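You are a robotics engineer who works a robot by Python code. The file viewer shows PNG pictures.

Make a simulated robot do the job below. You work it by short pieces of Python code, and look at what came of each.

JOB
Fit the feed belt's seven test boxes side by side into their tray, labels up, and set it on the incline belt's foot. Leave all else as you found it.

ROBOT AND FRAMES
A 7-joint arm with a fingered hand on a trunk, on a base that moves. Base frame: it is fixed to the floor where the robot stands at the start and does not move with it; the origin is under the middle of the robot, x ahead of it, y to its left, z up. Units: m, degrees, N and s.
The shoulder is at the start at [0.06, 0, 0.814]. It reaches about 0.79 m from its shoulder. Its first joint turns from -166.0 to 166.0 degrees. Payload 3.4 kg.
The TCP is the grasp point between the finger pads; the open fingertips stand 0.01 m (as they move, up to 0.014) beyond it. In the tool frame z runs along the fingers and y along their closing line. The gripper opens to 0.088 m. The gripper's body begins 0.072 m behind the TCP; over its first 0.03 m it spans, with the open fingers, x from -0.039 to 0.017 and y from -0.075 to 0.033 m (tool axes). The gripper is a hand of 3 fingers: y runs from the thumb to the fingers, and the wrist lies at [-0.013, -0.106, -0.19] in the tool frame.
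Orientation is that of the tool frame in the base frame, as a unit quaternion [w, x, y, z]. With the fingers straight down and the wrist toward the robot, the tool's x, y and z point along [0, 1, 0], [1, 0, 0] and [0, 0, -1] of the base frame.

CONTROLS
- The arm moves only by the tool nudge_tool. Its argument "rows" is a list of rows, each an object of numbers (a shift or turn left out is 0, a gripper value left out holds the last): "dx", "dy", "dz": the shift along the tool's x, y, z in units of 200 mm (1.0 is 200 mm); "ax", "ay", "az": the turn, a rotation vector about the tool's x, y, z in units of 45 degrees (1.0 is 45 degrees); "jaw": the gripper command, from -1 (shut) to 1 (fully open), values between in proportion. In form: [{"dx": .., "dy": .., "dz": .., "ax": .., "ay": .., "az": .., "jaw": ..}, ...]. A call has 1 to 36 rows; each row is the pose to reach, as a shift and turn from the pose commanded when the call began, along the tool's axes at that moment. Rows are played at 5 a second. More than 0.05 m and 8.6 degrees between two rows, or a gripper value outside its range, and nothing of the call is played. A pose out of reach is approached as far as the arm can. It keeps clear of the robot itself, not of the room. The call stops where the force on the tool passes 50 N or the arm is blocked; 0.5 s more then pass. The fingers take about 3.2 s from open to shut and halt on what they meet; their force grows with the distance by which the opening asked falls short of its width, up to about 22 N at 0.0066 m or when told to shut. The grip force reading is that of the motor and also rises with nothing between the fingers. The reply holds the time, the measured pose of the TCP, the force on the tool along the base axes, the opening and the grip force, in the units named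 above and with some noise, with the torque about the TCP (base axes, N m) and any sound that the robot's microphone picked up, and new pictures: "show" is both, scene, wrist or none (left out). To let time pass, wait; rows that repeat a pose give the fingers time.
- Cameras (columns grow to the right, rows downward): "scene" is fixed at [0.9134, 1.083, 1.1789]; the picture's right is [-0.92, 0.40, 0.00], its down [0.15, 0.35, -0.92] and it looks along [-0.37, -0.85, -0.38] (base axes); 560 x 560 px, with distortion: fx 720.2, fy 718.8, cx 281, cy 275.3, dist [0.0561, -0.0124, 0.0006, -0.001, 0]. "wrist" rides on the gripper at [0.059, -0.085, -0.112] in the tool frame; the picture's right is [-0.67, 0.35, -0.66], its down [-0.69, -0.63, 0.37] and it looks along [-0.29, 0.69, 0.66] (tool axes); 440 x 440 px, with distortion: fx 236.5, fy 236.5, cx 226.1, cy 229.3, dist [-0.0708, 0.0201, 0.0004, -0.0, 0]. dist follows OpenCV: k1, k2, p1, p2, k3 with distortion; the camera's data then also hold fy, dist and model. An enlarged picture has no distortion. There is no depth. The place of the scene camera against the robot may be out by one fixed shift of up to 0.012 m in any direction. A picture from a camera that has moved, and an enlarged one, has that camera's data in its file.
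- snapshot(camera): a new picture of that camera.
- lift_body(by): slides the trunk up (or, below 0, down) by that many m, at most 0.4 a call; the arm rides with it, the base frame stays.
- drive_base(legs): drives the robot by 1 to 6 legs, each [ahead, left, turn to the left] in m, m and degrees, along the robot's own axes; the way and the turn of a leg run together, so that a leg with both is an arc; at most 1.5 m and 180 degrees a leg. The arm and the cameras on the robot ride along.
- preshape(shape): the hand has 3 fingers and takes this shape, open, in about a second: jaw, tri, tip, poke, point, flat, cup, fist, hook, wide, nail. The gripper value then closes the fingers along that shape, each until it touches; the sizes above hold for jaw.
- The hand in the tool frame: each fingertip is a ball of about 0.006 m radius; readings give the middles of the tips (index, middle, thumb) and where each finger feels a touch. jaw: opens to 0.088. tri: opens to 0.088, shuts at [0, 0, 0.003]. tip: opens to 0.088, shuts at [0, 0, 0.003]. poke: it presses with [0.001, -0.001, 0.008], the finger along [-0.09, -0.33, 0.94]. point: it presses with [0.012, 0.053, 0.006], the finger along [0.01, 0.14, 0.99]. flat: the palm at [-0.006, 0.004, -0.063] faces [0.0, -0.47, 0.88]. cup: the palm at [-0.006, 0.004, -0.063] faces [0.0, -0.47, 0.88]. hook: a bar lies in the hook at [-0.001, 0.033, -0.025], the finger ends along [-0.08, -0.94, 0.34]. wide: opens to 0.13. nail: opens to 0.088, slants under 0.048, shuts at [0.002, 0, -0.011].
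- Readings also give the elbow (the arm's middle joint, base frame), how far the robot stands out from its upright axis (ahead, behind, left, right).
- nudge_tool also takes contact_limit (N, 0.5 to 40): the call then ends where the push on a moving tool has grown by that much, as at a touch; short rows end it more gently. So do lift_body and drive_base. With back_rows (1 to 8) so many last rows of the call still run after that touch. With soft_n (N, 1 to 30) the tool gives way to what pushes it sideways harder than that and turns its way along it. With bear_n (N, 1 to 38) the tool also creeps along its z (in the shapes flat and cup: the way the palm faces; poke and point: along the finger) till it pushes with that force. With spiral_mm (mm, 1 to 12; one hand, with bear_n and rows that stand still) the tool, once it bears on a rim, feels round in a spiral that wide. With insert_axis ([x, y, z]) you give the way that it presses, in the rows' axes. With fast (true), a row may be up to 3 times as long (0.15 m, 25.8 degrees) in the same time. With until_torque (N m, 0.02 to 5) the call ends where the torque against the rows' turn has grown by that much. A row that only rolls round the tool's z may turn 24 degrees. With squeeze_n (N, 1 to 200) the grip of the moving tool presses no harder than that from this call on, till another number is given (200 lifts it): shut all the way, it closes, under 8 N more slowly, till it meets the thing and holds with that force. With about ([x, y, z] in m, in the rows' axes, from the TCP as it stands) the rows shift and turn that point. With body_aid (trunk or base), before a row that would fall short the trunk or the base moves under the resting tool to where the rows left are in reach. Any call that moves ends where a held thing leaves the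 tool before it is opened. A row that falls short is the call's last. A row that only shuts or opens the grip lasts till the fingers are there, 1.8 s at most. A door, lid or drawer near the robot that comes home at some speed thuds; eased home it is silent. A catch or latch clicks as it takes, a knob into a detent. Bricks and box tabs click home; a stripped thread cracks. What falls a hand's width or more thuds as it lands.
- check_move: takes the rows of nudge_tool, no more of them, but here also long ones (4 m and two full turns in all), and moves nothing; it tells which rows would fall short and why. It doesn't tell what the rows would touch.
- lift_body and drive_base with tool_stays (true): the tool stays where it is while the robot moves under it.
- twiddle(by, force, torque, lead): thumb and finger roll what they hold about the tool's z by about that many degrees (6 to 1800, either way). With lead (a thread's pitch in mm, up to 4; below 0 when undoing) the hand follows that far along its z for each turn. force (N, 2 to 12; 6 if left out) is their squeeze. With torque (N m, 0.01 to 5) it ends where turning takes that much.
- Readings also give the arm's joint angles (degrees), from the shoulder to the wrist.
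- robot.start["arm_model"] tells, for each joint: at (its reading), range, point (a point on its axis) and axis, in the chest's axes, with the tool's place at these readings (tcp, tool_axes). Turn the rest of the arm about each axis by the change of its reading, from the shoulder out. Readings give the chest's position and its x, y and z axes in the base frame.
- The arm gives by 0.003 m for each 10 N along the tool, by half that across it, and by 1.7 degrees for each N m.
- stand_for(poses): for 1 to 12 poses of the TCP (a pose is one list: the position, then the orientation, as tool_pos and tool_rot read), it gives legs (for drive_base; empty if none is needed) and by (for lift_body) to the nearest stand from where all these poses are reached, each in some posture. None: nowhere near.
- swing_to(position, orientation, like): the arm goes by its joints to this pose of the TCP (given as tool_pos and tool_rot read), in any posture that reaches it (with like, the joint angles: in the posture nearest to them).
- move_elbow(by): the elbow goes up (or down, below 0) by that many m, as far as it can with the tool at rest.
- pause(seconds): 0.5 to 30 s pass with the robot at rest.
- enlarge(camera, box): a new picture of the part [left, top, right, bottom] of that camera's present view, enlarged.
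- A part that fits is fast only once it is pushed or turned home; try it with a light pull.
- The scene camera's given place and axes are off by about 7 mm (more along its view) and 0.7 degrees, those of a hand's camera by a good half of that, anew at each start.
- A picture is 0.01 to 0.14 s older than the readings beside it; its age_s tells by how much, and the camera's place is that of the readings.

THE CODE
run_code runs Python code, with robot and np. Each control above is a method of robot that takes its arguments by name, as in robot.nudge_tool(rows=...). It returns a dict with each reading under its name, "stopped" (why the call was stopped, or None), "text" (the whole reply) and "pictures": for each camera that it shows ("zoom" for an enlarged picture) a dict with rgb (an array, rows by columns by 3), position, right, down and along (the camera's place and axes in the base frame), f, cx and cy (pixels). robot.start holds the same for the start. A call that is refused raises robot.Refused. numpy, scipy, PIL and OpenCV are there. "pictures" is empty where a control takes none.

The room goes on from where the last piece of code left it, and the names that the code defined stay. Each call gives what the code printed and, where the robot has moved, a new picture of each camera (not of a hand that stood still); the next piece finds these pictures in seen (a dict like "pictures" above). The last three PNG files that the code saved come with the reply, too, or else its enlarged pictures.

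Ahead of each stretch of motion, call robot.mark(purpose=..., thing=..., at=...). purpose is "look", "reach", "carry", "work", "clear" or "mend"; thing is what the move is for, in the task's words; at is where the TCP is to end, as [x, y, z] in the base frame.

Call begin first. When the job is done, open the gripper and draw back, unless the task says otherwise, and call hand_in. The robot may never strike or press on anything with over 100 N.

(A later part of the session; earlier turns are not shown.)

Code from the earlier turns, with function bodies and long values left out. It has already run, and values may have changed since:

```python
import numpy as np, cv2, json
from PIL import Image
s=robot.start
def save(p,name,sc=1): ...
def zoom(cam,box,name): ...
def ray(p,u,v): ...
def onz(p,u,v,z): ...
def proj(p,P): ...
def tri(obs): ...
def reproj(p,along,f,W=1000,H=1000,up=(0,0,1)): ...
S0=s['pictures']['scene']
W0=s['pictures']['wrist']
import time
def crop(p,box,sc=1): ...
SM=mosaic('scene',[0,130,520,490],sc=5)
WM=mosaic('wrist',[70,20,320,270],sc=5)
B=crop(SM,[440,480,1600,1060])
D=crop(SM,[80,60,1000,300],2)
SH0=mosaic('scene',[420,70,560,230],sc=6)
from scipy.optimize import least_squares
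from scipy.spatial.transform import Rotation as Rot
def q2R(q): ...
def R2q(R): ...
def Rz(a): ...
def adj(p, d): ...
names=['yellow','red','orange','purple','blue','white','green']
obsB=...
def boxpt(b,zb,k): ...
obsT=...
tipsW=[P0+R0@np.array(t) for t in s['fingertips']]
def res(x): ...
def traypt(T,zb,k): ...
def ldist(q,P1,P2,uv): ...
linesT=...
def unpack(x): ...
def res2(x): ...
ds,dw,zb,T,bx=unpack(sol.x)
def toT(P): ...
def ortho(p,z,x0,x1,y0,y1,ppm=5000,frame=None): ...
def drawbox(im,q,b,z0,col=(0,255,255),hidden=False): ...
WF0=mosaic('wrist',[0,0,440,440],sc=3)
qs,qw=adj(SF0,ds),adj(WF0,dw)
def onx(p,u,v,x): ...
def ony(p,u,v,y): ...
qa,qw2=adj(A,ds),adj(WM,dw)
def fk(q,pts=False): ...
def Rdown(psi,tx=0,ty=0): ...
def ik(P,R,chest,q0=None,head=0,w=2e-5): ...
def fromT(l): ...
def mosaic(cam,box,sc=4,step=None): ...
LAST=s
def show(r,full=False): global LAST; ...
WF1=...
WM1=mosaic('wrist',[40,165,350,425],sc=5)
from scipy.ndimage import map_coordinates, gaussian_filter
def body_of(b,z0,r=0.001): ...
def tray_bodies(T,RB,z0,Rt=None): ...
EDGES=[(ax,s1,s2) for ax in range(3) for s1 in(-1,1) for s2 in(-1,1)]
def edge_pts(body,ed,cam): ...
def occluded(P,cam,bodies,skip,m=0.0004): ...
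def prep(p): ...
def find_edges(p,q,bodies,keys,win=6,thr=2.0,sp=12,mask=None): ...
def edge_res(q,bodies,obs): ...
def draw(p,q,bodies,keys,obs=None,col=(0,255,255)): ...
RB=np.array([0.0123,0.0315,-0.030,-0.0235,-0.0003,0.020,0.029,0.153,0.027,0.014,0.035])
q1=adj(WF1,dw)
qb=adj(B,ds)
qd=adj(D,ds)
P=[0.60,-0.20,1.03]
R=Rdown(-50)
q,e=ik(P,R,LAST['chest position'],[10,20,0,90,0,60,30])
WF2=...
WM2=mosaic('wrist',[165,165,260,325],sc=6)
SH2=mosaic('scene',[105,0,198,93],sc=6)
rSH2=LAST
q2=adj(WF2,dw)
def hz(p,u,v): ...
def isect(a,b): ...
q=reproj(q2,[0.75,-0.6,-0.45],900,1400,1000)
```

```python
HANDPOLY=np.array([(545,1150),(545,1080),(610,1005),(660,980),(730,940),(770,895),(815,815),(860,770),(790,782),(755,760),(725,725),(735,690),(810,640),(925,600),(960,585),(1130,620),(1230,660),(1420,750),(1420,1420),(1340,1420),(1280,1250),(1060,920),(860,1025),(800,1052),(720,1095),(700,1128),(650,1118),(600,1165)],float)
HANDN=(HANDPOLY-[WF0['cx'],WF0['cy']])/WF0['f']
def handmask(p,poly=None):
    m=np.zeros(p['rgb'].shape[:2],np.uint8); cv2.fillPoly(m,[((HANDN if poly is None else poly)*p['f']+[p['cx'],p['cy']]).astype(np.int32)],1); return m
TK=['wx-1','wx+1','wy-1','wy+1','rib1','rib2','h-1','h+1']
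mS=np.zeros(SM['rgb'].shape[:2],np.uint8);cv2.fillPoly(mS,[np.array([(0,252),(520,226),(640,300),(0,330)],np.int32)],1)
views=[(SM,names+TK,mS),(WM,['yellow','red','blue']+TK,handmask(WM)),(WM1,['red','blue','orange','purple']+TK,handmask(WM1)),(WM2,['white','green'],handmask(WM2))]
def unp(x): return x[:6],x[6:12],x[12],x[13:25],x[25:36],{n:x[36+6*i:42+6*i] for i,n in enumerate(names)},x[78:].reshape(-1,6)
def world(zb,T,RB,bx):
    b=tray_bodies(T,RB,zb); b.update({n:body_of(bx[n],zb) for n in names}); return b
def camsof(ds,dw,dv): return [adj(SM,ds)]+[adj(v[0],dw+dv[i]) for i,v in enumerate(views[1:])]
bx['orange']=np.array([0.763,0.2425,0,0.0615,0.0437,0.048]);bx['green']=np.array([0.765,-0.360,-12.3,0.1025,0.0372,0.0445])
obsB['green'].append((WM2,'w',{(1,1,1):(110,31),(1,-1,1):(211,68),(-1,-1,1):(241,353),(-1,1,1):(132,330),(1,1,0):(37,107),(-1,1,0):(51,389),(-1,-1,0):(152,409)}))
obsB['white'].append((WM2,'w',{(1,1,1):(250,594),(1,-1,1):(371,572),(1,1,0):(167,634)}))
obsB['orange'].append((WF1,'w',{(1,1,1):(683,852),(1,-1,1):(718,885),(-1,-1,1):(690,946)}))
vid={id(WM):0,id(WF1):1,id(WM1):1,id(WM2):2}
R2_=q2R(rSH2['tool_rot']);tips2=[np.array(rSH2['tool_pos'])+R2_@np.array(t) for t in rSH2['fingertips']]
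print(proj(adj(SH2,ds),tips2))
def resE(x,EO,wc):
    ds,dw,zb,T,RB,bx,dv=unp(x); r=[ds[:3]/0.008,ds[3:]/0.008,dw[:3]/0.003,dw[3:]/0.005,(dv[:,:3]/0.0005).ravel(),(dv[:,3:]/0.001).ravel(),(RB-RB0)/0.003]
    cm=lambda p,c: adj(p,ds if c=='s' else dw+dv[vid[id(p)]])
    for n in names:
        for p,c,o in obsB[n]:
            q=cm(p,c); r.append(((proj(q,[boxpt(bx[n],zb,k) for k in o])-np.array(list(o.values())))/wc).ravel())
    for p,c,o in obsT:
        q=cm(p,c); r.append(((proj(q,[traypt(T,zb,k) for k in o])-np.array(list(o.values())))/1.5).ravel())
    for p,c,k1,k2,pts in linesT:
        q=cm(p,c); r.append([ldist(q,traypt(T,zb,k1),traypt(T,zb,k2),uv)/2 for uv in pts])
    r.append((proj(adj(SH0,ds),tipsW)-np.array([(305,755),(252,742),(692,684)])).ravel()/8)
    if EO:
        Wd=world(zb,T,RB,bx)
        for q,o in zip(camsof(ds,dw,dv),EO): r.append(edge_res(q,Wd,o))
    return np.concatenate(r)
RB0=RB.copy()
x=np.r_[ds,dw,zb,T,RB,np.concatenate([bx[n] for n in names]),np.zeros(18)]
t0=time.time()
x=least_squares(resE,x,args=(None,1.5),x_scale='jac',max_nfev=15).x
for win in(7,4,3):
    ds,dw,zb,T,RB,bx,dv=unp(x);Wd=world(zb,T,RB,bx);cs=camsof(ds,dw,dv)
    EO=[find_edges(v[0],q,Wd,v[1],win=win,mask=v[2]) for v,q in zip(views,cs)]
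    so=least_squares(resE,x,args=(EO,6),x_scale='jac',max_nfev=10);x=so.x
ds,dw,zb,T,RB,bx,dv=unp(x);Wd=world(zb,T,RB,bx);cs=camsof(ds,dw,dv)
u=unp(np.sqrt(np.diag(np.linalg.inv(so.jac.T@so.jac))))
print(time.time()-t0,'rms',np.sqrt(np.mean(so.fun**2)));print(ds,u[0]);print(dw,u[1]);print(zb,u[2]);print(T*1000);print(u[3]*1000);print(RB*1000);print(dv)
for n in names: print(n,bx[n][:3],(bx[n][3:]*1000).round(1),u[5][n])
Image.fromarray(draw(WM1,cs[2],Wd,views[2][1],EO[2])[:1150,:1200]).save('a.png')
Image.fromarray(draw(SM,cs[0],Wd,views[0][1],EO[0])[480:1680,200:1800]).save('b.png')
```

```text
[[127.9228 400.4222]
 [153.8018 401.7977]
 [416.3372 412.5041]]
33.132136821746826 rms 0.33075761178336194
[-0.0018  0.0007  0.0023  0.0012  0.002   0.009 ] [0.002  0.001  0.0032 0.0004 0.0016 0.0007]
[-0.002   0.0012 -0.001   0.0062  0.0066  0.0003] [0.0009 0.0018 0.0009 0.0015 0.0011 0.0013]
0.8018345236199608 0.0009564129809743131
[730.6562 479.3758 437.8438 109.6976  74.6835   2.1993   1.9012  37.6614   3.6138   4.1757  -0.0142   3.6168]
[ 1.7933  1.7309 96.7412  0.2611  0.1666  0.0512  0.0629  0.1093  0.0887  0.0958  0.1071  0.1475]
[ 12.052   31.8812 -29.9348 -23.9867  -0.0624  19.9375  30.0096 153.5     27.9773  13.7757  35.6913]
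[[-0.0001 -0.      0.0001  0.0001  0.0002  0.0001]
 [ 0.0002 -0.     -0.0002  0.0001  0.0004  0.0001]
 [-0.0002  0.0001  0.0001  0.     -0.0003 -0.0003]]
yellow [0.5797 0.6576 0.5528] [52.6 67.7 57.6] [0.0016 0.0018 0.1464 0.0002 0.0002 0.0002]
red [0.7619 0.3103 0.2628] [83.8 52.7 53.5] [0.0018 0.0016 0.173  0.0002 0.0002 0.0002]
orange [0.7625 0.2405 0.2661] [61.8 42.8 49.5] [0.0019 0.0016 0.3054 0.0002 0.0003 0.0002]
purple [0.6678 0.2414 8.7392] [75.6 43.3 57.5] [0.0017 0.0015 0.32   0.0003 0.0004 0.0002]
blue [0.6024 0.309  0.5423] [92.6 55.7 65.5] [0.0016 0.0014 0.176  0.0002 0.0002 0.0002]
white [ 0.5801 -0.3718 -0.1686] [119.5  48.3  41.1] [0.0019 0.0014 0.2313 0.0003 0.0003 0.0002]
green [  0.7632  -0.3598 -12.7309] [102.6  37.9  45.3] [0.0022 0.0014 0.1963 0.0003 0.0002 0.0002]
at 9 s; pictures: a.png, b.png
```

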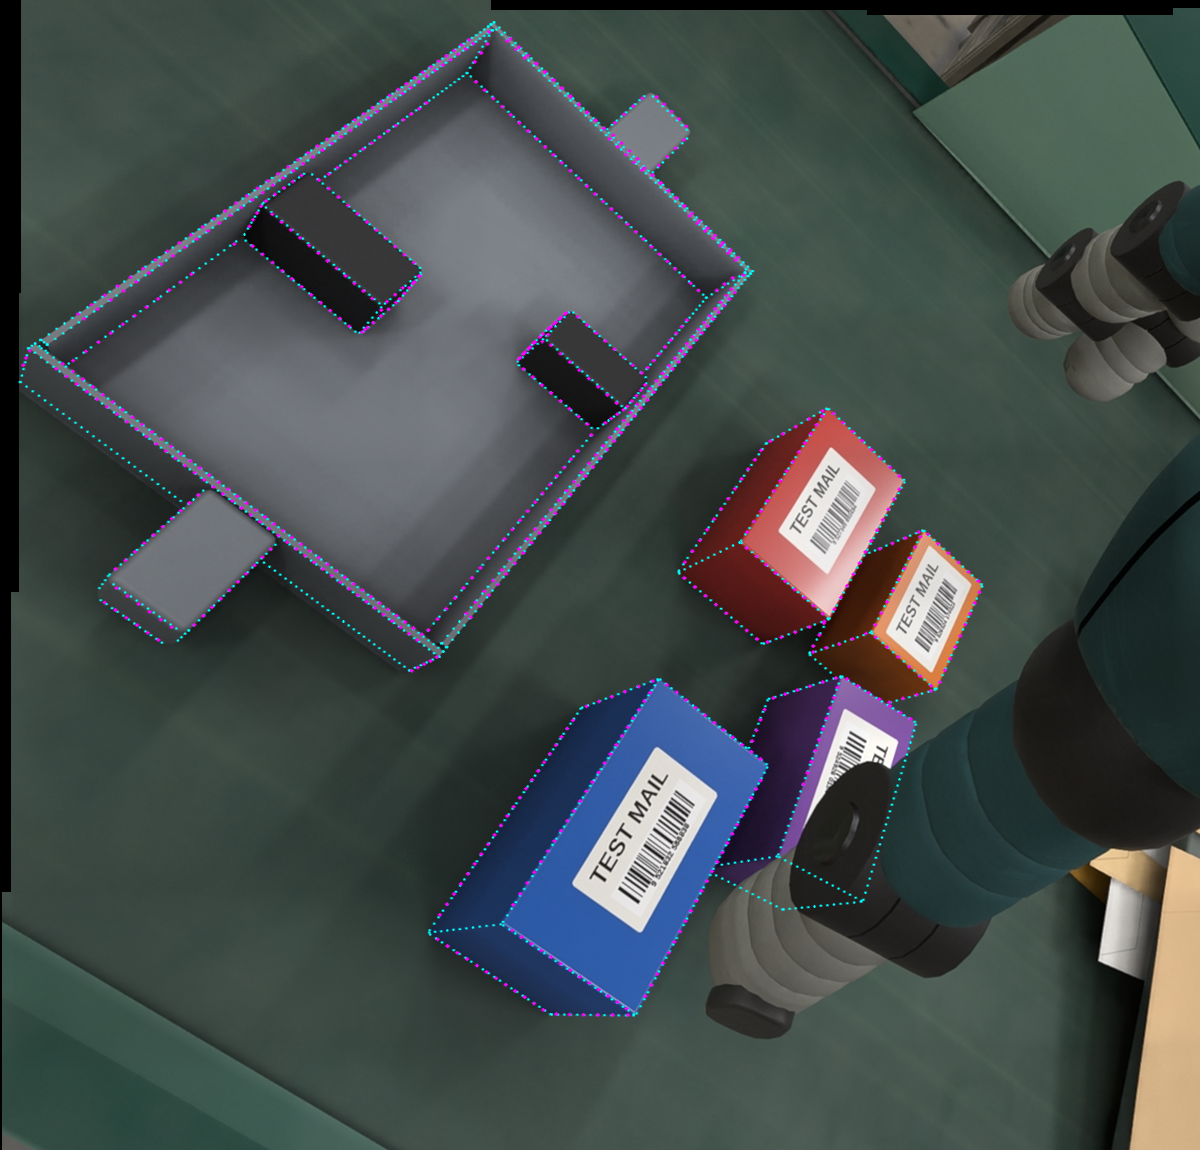

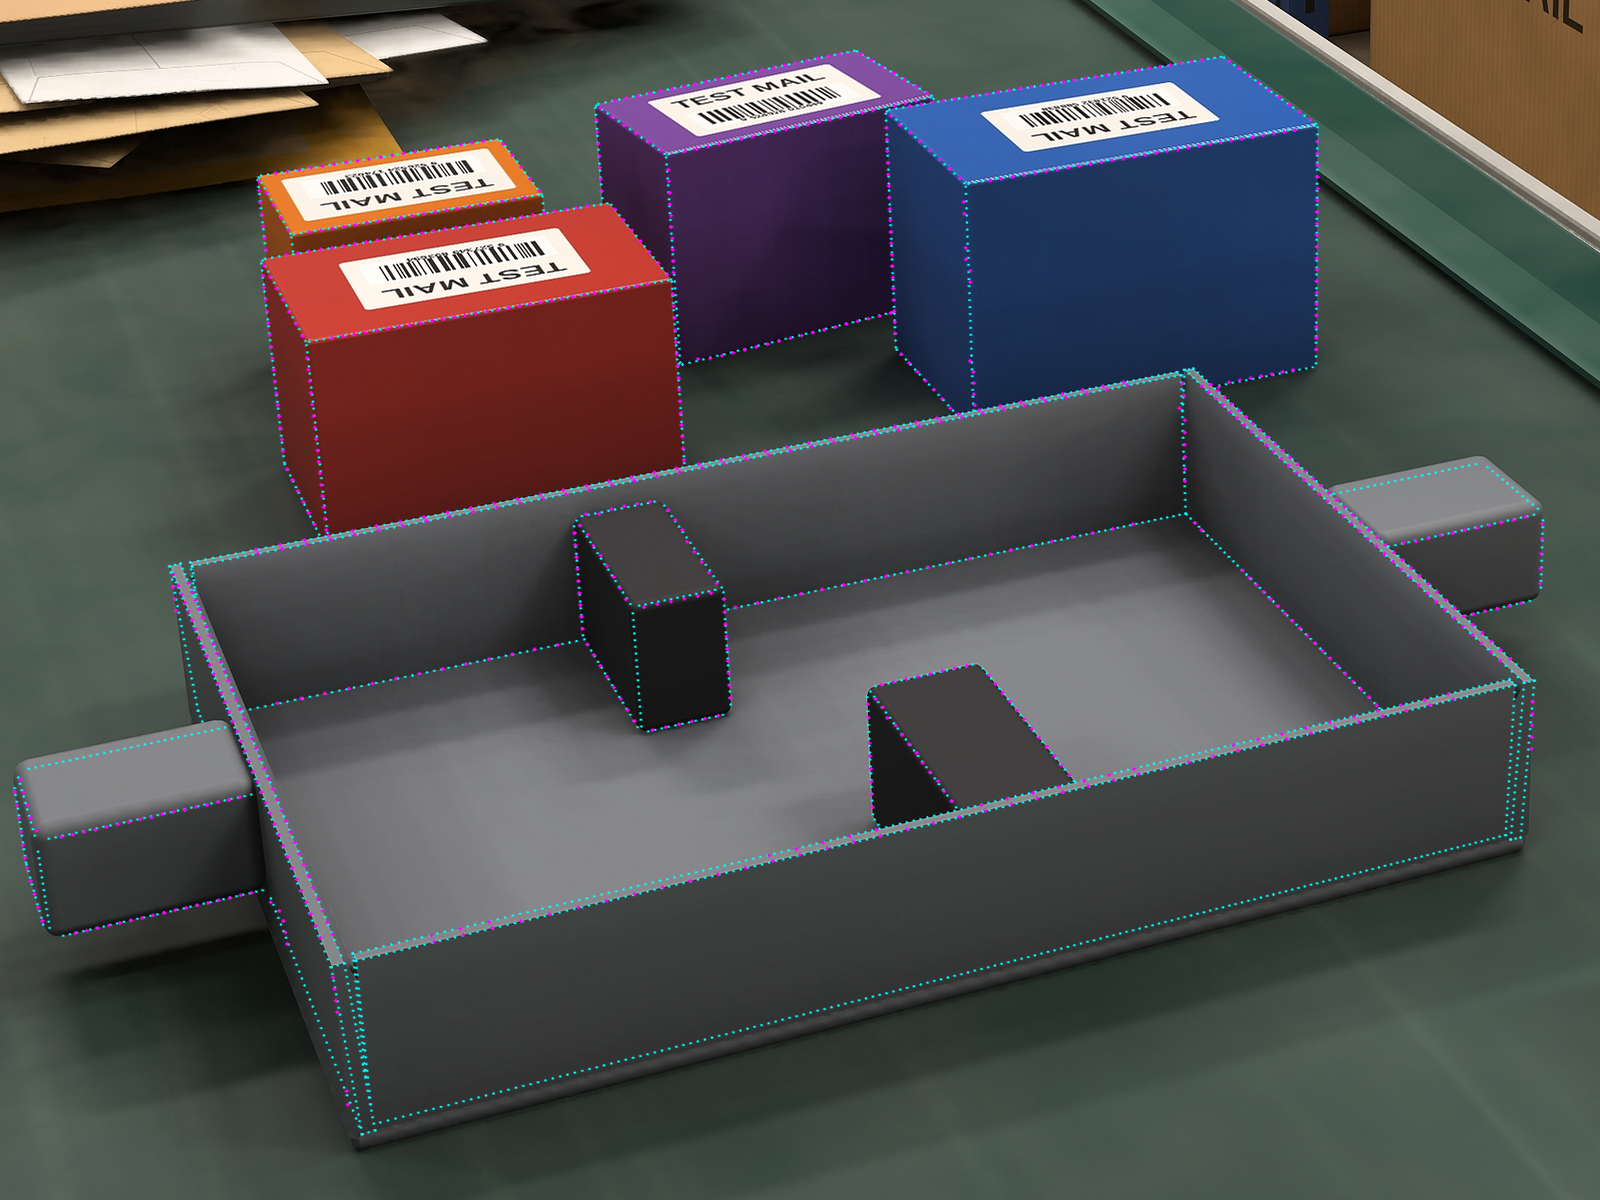

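```python
for i in range(4):
    r=robot.enlarge(camera='wrist',box=[0,0,440,440]);p=r['pictures']['zoom'];print(p['position'],p['along'],p['right'],[k for k in r if k!='pictures'] if i==0 else '',r.get('tool_pos'))
print(r['text'])
r=robot.check_move(rows=[{'dz':0.1}]);print(r)
Image.fromarray(np.zeros((8,8,3),np.uint8)).save('a.png')
def camR(p):
    Rm=np.stack([p['right'],p['down'],p['along']],1).astype(float);U,_,Vt=np.linalg.svd(Rm);return U@Vt
for p,pos,rot in [(WM,s['tool_pos'],s['tool_rot']),(WM1,[0.5525, 0.4067, 1.1646],[0.001, 0.705, 0.709, 0.0]),(WM2,rSH2['tool_pos'],rSH2['tool_rot'])]:
    R=q2R(rot);print(R.T@(p['position']-pos),Rot.from_matrix(R.T@camR(p)).as_rotvec())
```

```text
[ 0.5908 -0.0959  1.1439] [ 0.23   -0.713  -0.6624] [-0.2939 -0.6998  0.6511] ['stopped', 'text', '0.94 times; it has an f, cx and cy of its own'] None
[ 0.5908 -0.0959  1.1439] [ 0.23   -0.713  -0.6624] [-0.2939 -0.6998  0.6511]  None
[ 0.5908 -0.0959  1.1439] [ 0.23   -0.713  -0.6624] [-0.2939 -0.6998  0.6511]  None
[ 0.5908 -0.0959  1.1439] [ 0.23   -0.713  -0.6624] [-0.2939 -0.6998  0.6511]  None
0.94 times; it has an f, cx and cy of its own
{'stopped': None, 'text': 'every row is in reach\nfingertips at the last pose, as now bent (base frame): [[0.635, -0.234, 1.008], [0.625, -0.244, 1.007], [0.568, -0.162, 1.009]]', 'every row is in reach': '', 'fingertips at the last pose, as now bent (base frame)': [[0.635, -0.234, 1.008], [0.625, -0.244, 1.007], [0.568, -0.162, 1.009]], 'pictures': {}}
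[ 0.0593 -0.0859 -0.1123] [-0.7308  0.818   2.2859]
[ 0.0588 -0.0858 -0.1126] [-0.7284  0.8157  2.2865]
[ 0.0607 -0.0855 -0.1128] [-0.7261  0.8176  2.2846]
at 9 s; pictures: scene, wrist, a.png
```

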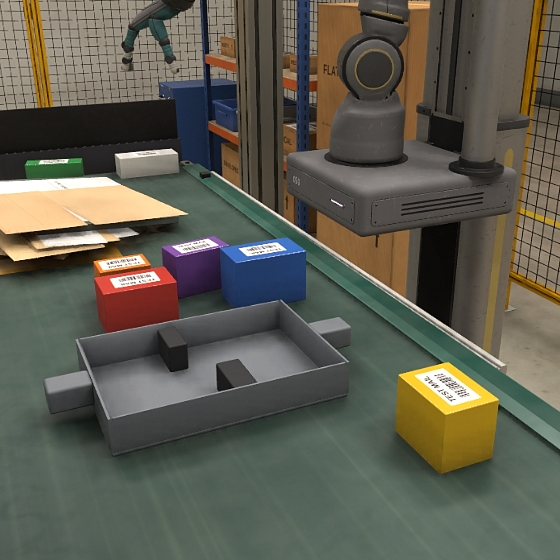

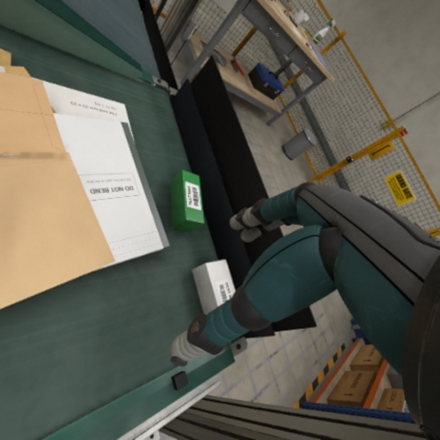

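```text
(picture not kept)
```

```python
from scipy.spatial.transform import Slerp
MOUNT=[(np.array([0.0593,-0.0859,-0.1123]),np.array([-0.7308,0.818,2.2859])),(np.array([0.0588,-0.0858,-0.1126]),np.array([-0.7284,0.8157,2.2865])),(np.array([0.0607,-0.0855,-0.1128]),np.array([-0.7261,0.8176,2.2846]))]
MP=np.array([0.0593,-0.0854,-0.1124]);MR=Rot.from_rotvec([-0.7284,0.8171,2.2857]).as_matrix()
def wcam():
    p=robot.enlarge(camera='wrist',box=[0,0,440,440])['pictures']['zoom'];q=dict(W0)
    for k in('position','right','down','along'): q[k]=np.array(p[k])
    return q
def pose_of(p):
    R=camR(p)@MR.T; return np.array(p['position'])-R@MP,R
def toolpose(): return pose_of(wcam())
def psi_of(R): return float(np.degrees(np.arctan2(R[1,1],R[0,1])))
CMD=[np.array([0.60,-0.20,1.03]),Rdown(-50)]
def jaw_of(w): return float(np.clip(w/0.044-1,-1,1))
def rows_for(poses,base=None):
    P0,R0=base or CMD; rows=[]
    for P,R in poses:
        d=R0.T@(P-P0)/0.2; a=np.degrees(Rot.from_matrix(R0.T@R).as_rotvec())/45
        rows.append(dict(dx=float(d[0]),dy=float(d[1]),dz=float(d[2]),ax=float(a[0]),ay=float(a[1]),az=float(a[2])))
    return rows
def plan(wps,v=0.04,w=8.0,blend=0.03,ease=(True,True),start=None):
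    st=start or CMD
    Ps=[np.array(st[0],float)]+[np.array(p,float) for p,_ in wps]; Rs=[st[1]]+[r for _,r in wps]
    dur=[max(np.linalg.norm(Ps[i+1]-Ps[i])/v,np.degrees(Rot.from_matrix(Rs[i].T@Rs[i+1]).magnitude())/w,1e-3) for i in range(len(wps))]
    ts=np.r_[0,np.cumsum(dur)];Ps=np.array(Ps);sl=Slerp(ts,Rot.from_matrix(Rs));tot=ts[-1]
    def at(t):
        hw=min(blend/v,t,tot-t); tt=np.clip(t+np.linspace(-hw,hw,11),0,tot)
        return np.array([np.interp(tt,ts,Ps[:,k]).mean() for k in range(3)]),sl(tt).mean().as_matrix()
    n=1
    while True:
        sp=np.ones(n)
        for i,f in enumerate((0.35,0.7)):
            if i<n:
                if ease[0]: sp[i]=min(sp[i],f)
                if ease[1]: sp[n-1-i]=min(sp[n-1-i],f)
        if sp.sum()>=tot-1e-9: break
        n+=1
    return [at(min(t,tot)) for t in np.cumsum(sp)/sp.sum()*tot]
def play(poses,width=None,jaws=None,hold=0,quiet=False,**kw):
    global CMD
    poses=list(poses)+[poses[-1]]*hold
    for i0 in range(0,len(poses),36):
        ch=poses[i0:i0+36]; rows=rows_for(ch)
        for i,row in enumerate(rows):
            if width is not None: row['jaw']=jaw_of(width)
            if jaws is not None: row['jaw']=float(jaws[min(i0+i,len(jaws)-1)])
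        r=robot.nudge_tool(rows=rows,**kw); c=wcam(); P,R=pose_of(c)
        Rr=q2R(r['tool_rot']);MOUNT.append((Rr.T@(c['position']-r['tool_pos']),Rot.from_matrix(Rr.T@camR(c)).as_rotvec()))
        if r['stopped']: CMD=[P,R];break
        CMD=[ch[-1][0].copy(),ch[-1][1].copy()]
    show(r);print('   rows',len(poses),'true',P,'err mm',((P-poses[-1][0])*1000).round(1),'deg',np.degrees(Rot.from_matrix(R@poses[-1][1].T).as_rotvec()).round(2),'tips',r['fingertips'])
    return r
def go(wps,v=0.04,w=8.0,blend=0.03,check=True,ease=(True,True),**kw):
    poses=plan(wps,v,w,blend,ease)
    if check:
        idx=np.unique(np.linspace(0,len(poses)-1,min(len(poses),36)).astype(int))
        c=robot.check_move(rows=rows_for([poses[i] for i in idx]))
        if 'every row is in reach' not in c['text']: raise RuntimeError(c['text'])
    return play(poses,**kw)
def corners(body):
    c,R,h,r=body; return np.array([c+R@(h*np.array([i,j,k])) for i in(-1,1) for j in(-1,1) for k in(-1,1)])
def look(cam,pts,sc=5,m=12):
    q=adj(S0,ds) if cam=='scene' else adj(wcam(),dw)
    pts=np.array(pts); d=pts-q['position']; pts=pts[(d@q['along'])/np.linalg.norm(d,axis=1)>0.45]
    uv=proj(q,pts); return mosaic(cam,[*(uv.min(0)-m),*(uv.max(0)+m)],sc)
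b=bx['white'];Rg=Rdown(-90+b[2])
robot.mark(purpose='reach',thing='white test box',at=[0.580,-0.372,0.840])
r=go([([b[0],b[1]+0.01,0.92],Rg),([b[0],b[1],0.868],Rg)],width=0.066)
Pt,Rt=toolpose();pts=np.vstack([corners(Wd['white']),Pt+[0,0,0.06],Pt+Rt@[0,0.045,0],Pt+Rt@[0,-0.045,0]])
WM3=look('wrist',pts,3);save(WM3,'a.png');SM3=look('scene',pts,6);save(SM3,'b.png');r3=r
```

```text
t 10.9 stop None pos [0.5796, -0.372, 0.8682] psi -90.0 z [ 0.  0. -1.] F [-0.2, -0.7, 0.6] M [-0.02, 0.01, 0.03] w 0.0503 gf 0.0
   q [30.1, 25.6, -8.6, 109.5, -52.3, 32.3, 95.2] base [0.2031, -0.0309, 0.1] chest [0.2005, -0.0299, 1.0333] {"joints allow a turn about the tool's z of": [120.0, -190.0]}
   rows 9 true [ 0.5808 -0.3704  0.8693] err mm [0.6 1.4 1.3] deg [-0.   -0.1   0.34] tips [[0.005, 0.0349, 0.0064], [-0.0094, 0.0329, 0.0033], [0.0006, -0.0217, 0.0028]]
at 11 s; pictures: scene, wrist, a.png, b.png
```

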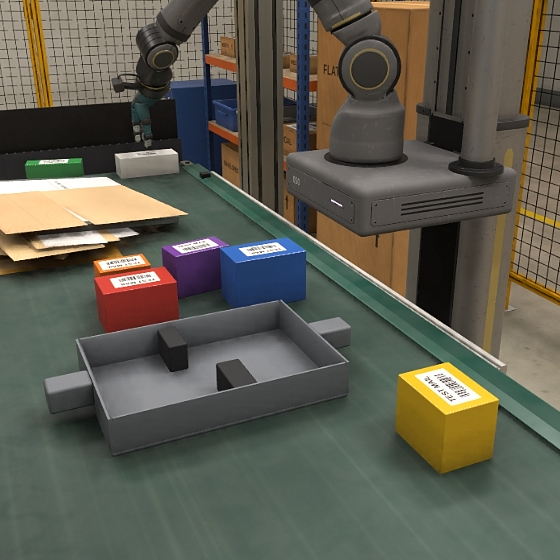

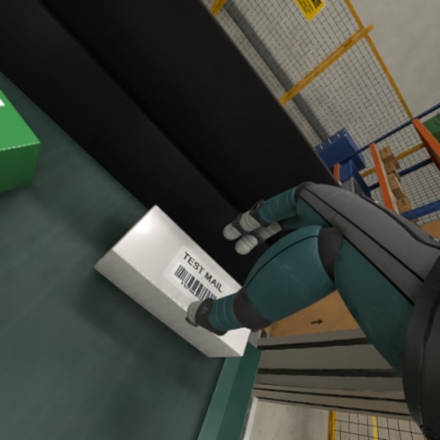

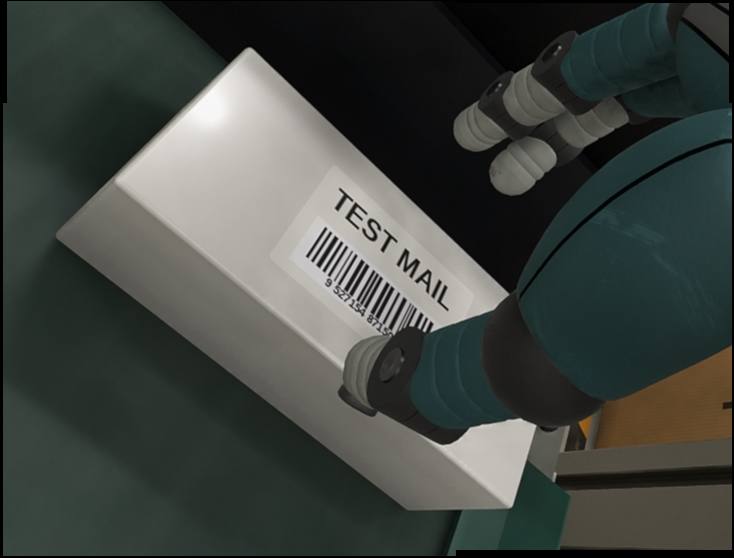

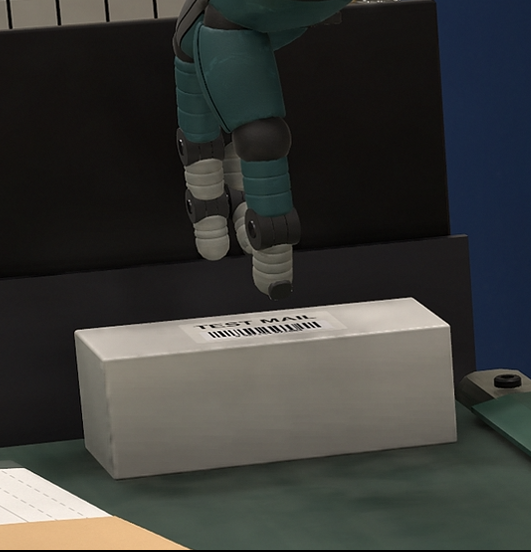

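```python
def tipsnow():
    return np.array(robot.check_move(rows=[{'dz':0.0}])['fingertips at the last pose, as now bent (base frame)'])
print(tipsnow());Pt,Rt=toolpose();print(Pt,psi_of(Rt),pose_of(WM3)[0])
print(r3['text'])
def tipbodies(Pt,Rt,tips): return {'tip%d'%i:(Pt+Rt@np.array(t),Rt,np.ones(3)*0.006,0.0059) for i,t in enumerate(tips)}
ims=[]
for p,d in((WM3,dw),(SM3,ds)):
    q=adj(p,d);im=draw(p,q,Wd,['white'])
    for t in r3['fingertips']:
        X=Pt+Rt@np.array(t);u_,v_=proj(q,X);cv2.circle(im,(int(u_),int(v_)),int(0.006*q['f']/((X-q['position'])@q['along'])),(255,0,0),1,cv2.LINE_AA)
    ims.append(im)
def hcat(ims,name):
    H=max(i.shape[0] for i in ims);Image.fromarray(np.hstack([np.pad(i,((0,H-i.shape[0]),(0,4),(0,0))) for i in ims])).save(name)
hcat(ims,'a.png')
```

```text
[[ 0.585 -0.412  0.864]
 [ 0.571 -0.409  0.865]
 [ 0.58  -0.339  0.865]]
[ 0.5809 -0.3704  0.8692] -89.82963907783815 [ 0.5809 -0.3704  0.8692]
clock: 10.9
tool_pos: [0.5796, -0.372, 0.8682]
tool_rot: [0.0, 1.0, 0.0, 0.0]
ft_force: [-0.2, -0.7, 0.6]
torque: [-0.02, 0.01, 0.03]
grip_width: 0.0503
grasp_force: 0.0
shape: jaw
fingertips: [[0.005, 0.0349, 0.0064], [-0.0094, 0.0329, 0.0033], [0.0006, -0.0217, 0.0028]]
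joint angles: [30.1, 25.6, -8.6, 109.5, -52.3, 32.3, 95.2]
elbow: [0.3833, -0.1069, 1.2524]
joints allow a turn about the tool's z of: [120.0, -190.0]
trunk travel left (down, up): [-0.507, 0.083]
robot x, y, heading: [0.2031, -0.0309, 0.1]
stands out: [0.456, 0.261, 0.274, 0.401]
chest position: [0.2005, -0.0299, 1.0333]
chest axes: [[1.0, 0.0001, 0.0003], [-0.0001, 1.0, -0.0001], [-0.0003, 0.0001, 1.0]]
at 11 s; pictures: scene, wrist, a.png
```

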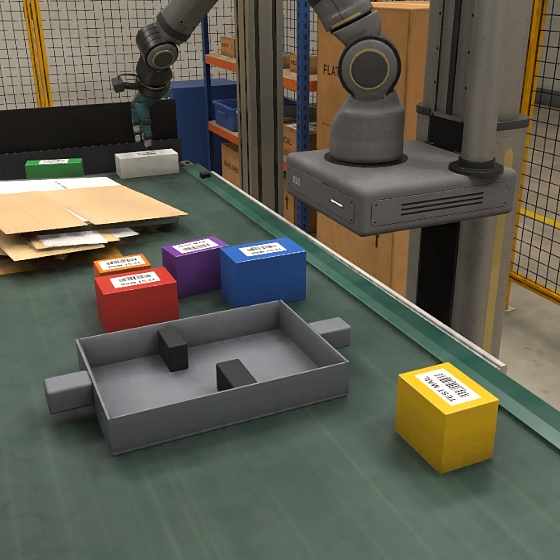

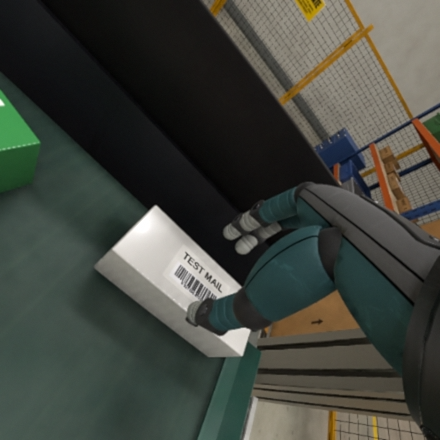

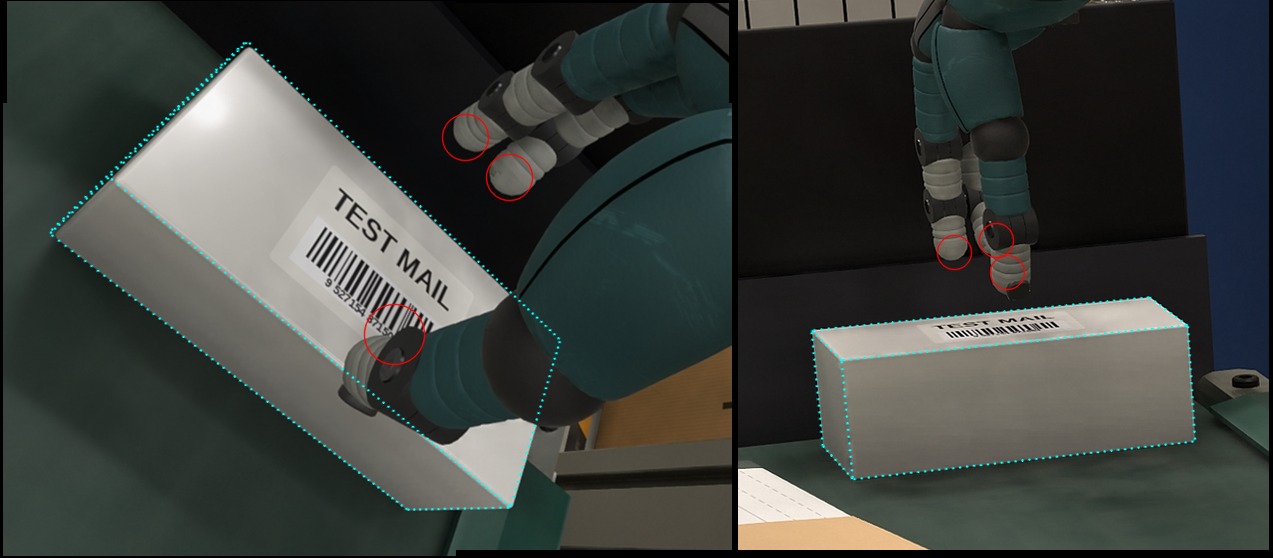

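```python
r=go([([b[0]-0.0005,b[1]+0.0005,0.8385],Rg)],v=0.012,contact_limit=4)
print(tipsnow())
if not r['stopped']:
    r=play([tuple(CMD)],jaws=[-1],squeeze_n=10);print(r['text']);print(tipsnow())
    Pt,Rt=toolpose();pts=np.vstack([corners(Wd['white']),Pt+[0,0,0.04],Pt+Rt@[0,0.045,0],Pt+Rt@[0,-0.045,0]])
    WM4=look('wrist',pts,3);SM4=look('scene',pts,6)
    hcat([draw(WM4,adj(WM4,dw),Wd,['white']),draw(SM4,adj(SM4,ds),Wd,['white'])],'a.png')
```

```text
t 12.8 stop None pos [0.5802, -0.3715, 0.8387] psi -90.0 z [ 0.  0. -1.] F [0.5, -0.7, 0.3] M [0.03, 0.0, -0.04] w 0.0677 gf 0.1
   q [28.0, 30.1, -11.1, 109.8, -56.0, 28.7, 101.1] base [0.2031, -0.031, 0.1] chest [0.2006, -0.03, 1.0333] {"joints allow a turn about the tool's z of": [130.0, -40.0]}
   rows 5 true [ 0.5799 -0.373   0.8402] err mm [ 0.2 -1.7  1.7] deg [-0.06 -0.11  0.35] tips [[0.0047, 0.0391, 0.0022], [-0.0092, 0.039, 0.0032], [-0.0005, -0.0387, 0.0026]]
[[ 0.585 -0.41   0.835]
 [ 0.571 -0.41   0.835]
 [ 0.58  -0.331  0.835]]
t 14.8 stop None pos [0.58, -0.3714, 0.8383] psi -90.0 z [ 0.  0. -1.] F [-0.2, -1.2, 0.0] M [-0.01, 0.03, 0.02] w 0.0415 gf 10.1
   q [27.9, 30.2, -11.1, 109.9, -56.1, 28.6, 101.3] base [0.2031, -0.0309, 0.1] chest [0.2006, -0.03, 1.0333] {'mean force': [-0.01, 0.0, 0.03], 'touch': [[0.0055, 0.021, 0.0035], [-0.0092, 0.0213, 0.0032], [0.0, -0.0267, 0.0028]], "joints allow a turn about the tool's z of": [130.0, -40.0]}
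   rows 1 true [ 0.5797 -0.373   0.8398] err mm [ 0.  -1.7  1.3] deg [-0.08 -0.11  0.34] tips [[0.005, 0.0246, 0.0038], [-0.0087, 0.0247, 0.0028], [-0.0001, -0.0301, 0.0038]]
clock: 14.8
tool_pos: [0.58, -0.3714, 0.8383]
tool_rot: [0.0, 1.0, 0.0, 0.0]
ft_force: [-0.2, -1.2, 0.0]
mean force: [-0.01, 0.0, 0.03]
torque: [-0.01, 0.03, 0.02]
grip_width: 0.0415
grasp_force: 10.1
shape: jaw
fingertips: [[0.005, 0.0246, 0.0038], [-0.0087, 0.0247, 0.0028], [-0.0001, -0.0301, 0.0038]]
touch: [[0.0055, 0.021, 0.0035], [-0.0092, 0.0213, 0.0032], [0.0, -0.0267, 0.0028]]
joint angles: [27.9, 30.2, -11.1, 109.9, -56.1, 28.6, 101.3]
elbow: [0.4005, -0.1107, 1.2421]
joints allow a turn about the tool's z of: [130.0, -40.0]
trunk travel left (down, up): [-0.507, 0.083]
robot x, y, heading: [0.2031, -0.0309, 0.1]
stands out: [0.455, 0.261, 0.274, 0.396]
chest position: [0.2006, -0.03, 1.0333]
chest axes: [[1.0, 0.0001, 0.0003], [-0.0001, 1.0, -0.0001], [-0.0003, 0.0001, 1.0]]
[[ 0.585 -0.396  0.835]
 [ 0.571 -0.396  0.835]
 [ 0.58  -0.341  0.835]]
at 15 s; pictures: scene, wrist, a.png
```

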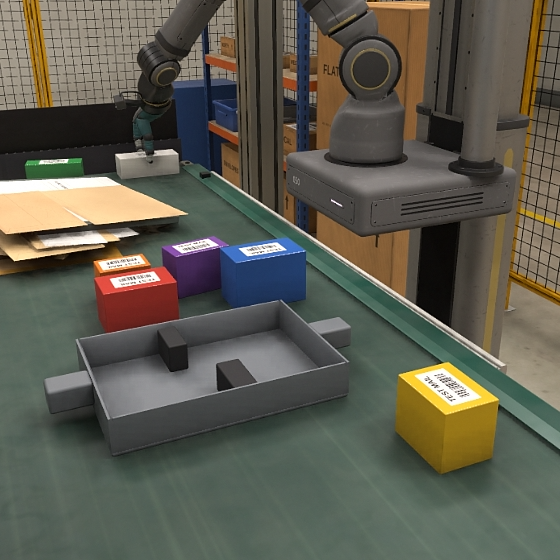

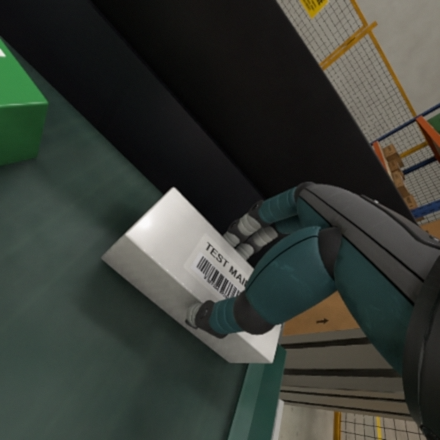

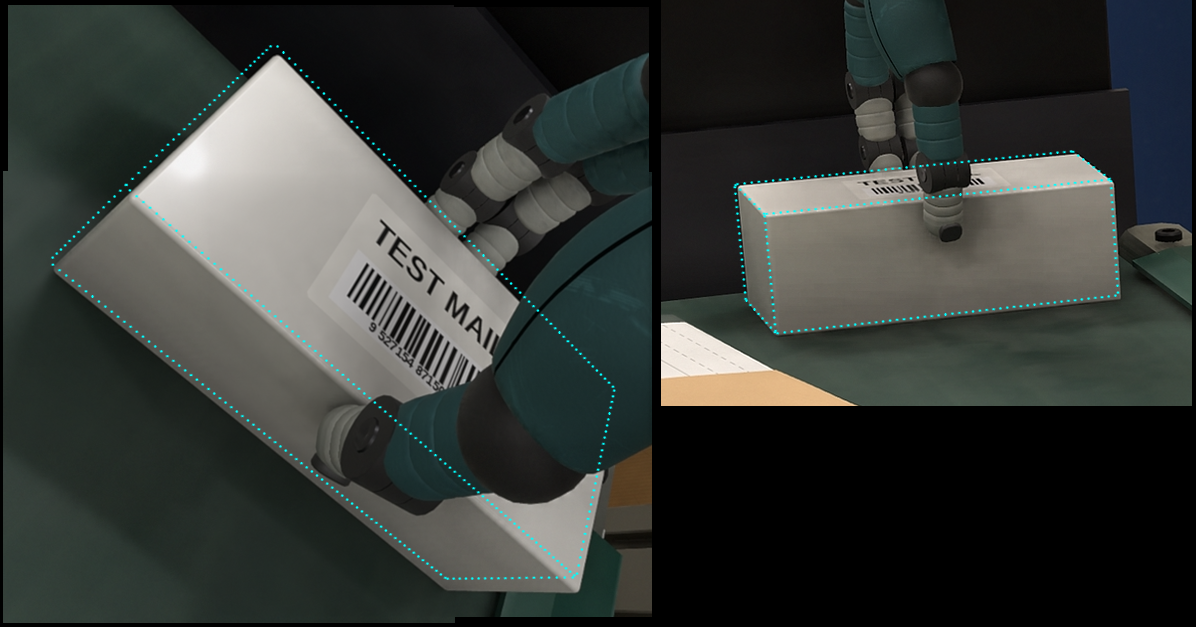

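```python
def fromT(l): return np.array([T[0],T[1],zb])+Rz(T[2])@np.array(l,float)
tg=fromT([0.009,-0.005,0.042]);print(tg)
robot.mark(purpose='carry',thing='white test box',at=[float(v) for v in tg])
r=go([([0.582,-0.368,0.905],Rg),([0.79,-0.08,0.94],Rdown(0)),([tg[0],tg[1]-0.19,0.935],Rdown(88))],hold=2)
if not r['stopped'] and r['grasp_force']>5:
    r=show(robot.drive_base(legs=[[0,0.19,0]]));CMD=[np.array(r['tool_pos']),q2R(r['tool_rot'])]
    Pt,Rt=toolpose();print(Pt,psi_of(Rt),r['fingertips'],r.get('touch'))
    WF5=mosaic('wrist',[0,0,440,440],sc=3);save(WF5,'a.png')
    SM5=mosaic('scene',[30,170,360,470],sc=5);save(SM5,'b.png',0.6);r5=r
```

```text
[0.7397 0.4744 0.8438]
t 21.5 stop None pos [0.7402, 0.2833, 0.9323] psi 87.9 z [ 0.002  0.004 -1.   ] F [0.8, 0.1, -0.7] M [0.03, 0.0, -0.02] w 0.0408 gf 10.3
   q [5.4, 66.2, 67.2, 56.0, -29.3, 60.5, -52.0] base [0.2031, -0.0309, 0.1] chest [0.2023, -0.0289, 1.0339] {'mean force': [-0.13, 0.04, -0.49], 'touch': [[0.005, 0.0216, 0.0026], [-0.0085, 0.0206, 0.0043], [-0.0001, -0.0258, 0.0019]], "joints allow a turn about the tool's z of": [140.0, -20.0]}
   rows 28 true [0.7395 0.2856 0.9344] err mm [-0.2  1.1 -0.6] deg [0.09 0.08 0.2 ] tips [[0.005, 0.0246, 0.0038], [-0.0093, 0.0247, 0.0042], [0.0001, -0.0306, 0.0019]]
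t 23.4 stop None pos [0.7388, 0.4682, 0.9346] psi 88.1 z [ 0.002  0.002 -1.   ] F [-0.3, -0.9, -0.9] M [0.0, -0.02, 0.01] w 0.0412 gf 9.8
   q [5.4, 66.2, 67.2, 56.0, -29.3, 60.5, -52.0] base [0.2009, 0.1547, 0.3] chest [0.2009, 0.156, 1.033] {'touch': [[0.0049, 0.0214, 0.0029], [-0.0076, 0.0202, 0.0037], [0.0003, -0.0271, 0.0022]]}
[0.7403 0.4694 0.9339] 88.31344918876563 [[0.0048, 0.024, 0.0023], [-0.0072, 0.025, 0.0028], [-0.0002, -0.0305, 0.0027]] [[0.0049, 0.0214, 0.0029], [-0.0076, 0.0202, 0.0037], [0.0003, -0.0271, 0.0022]]
at 23 s; pictures: scene, wrist, a.png, b.png
```

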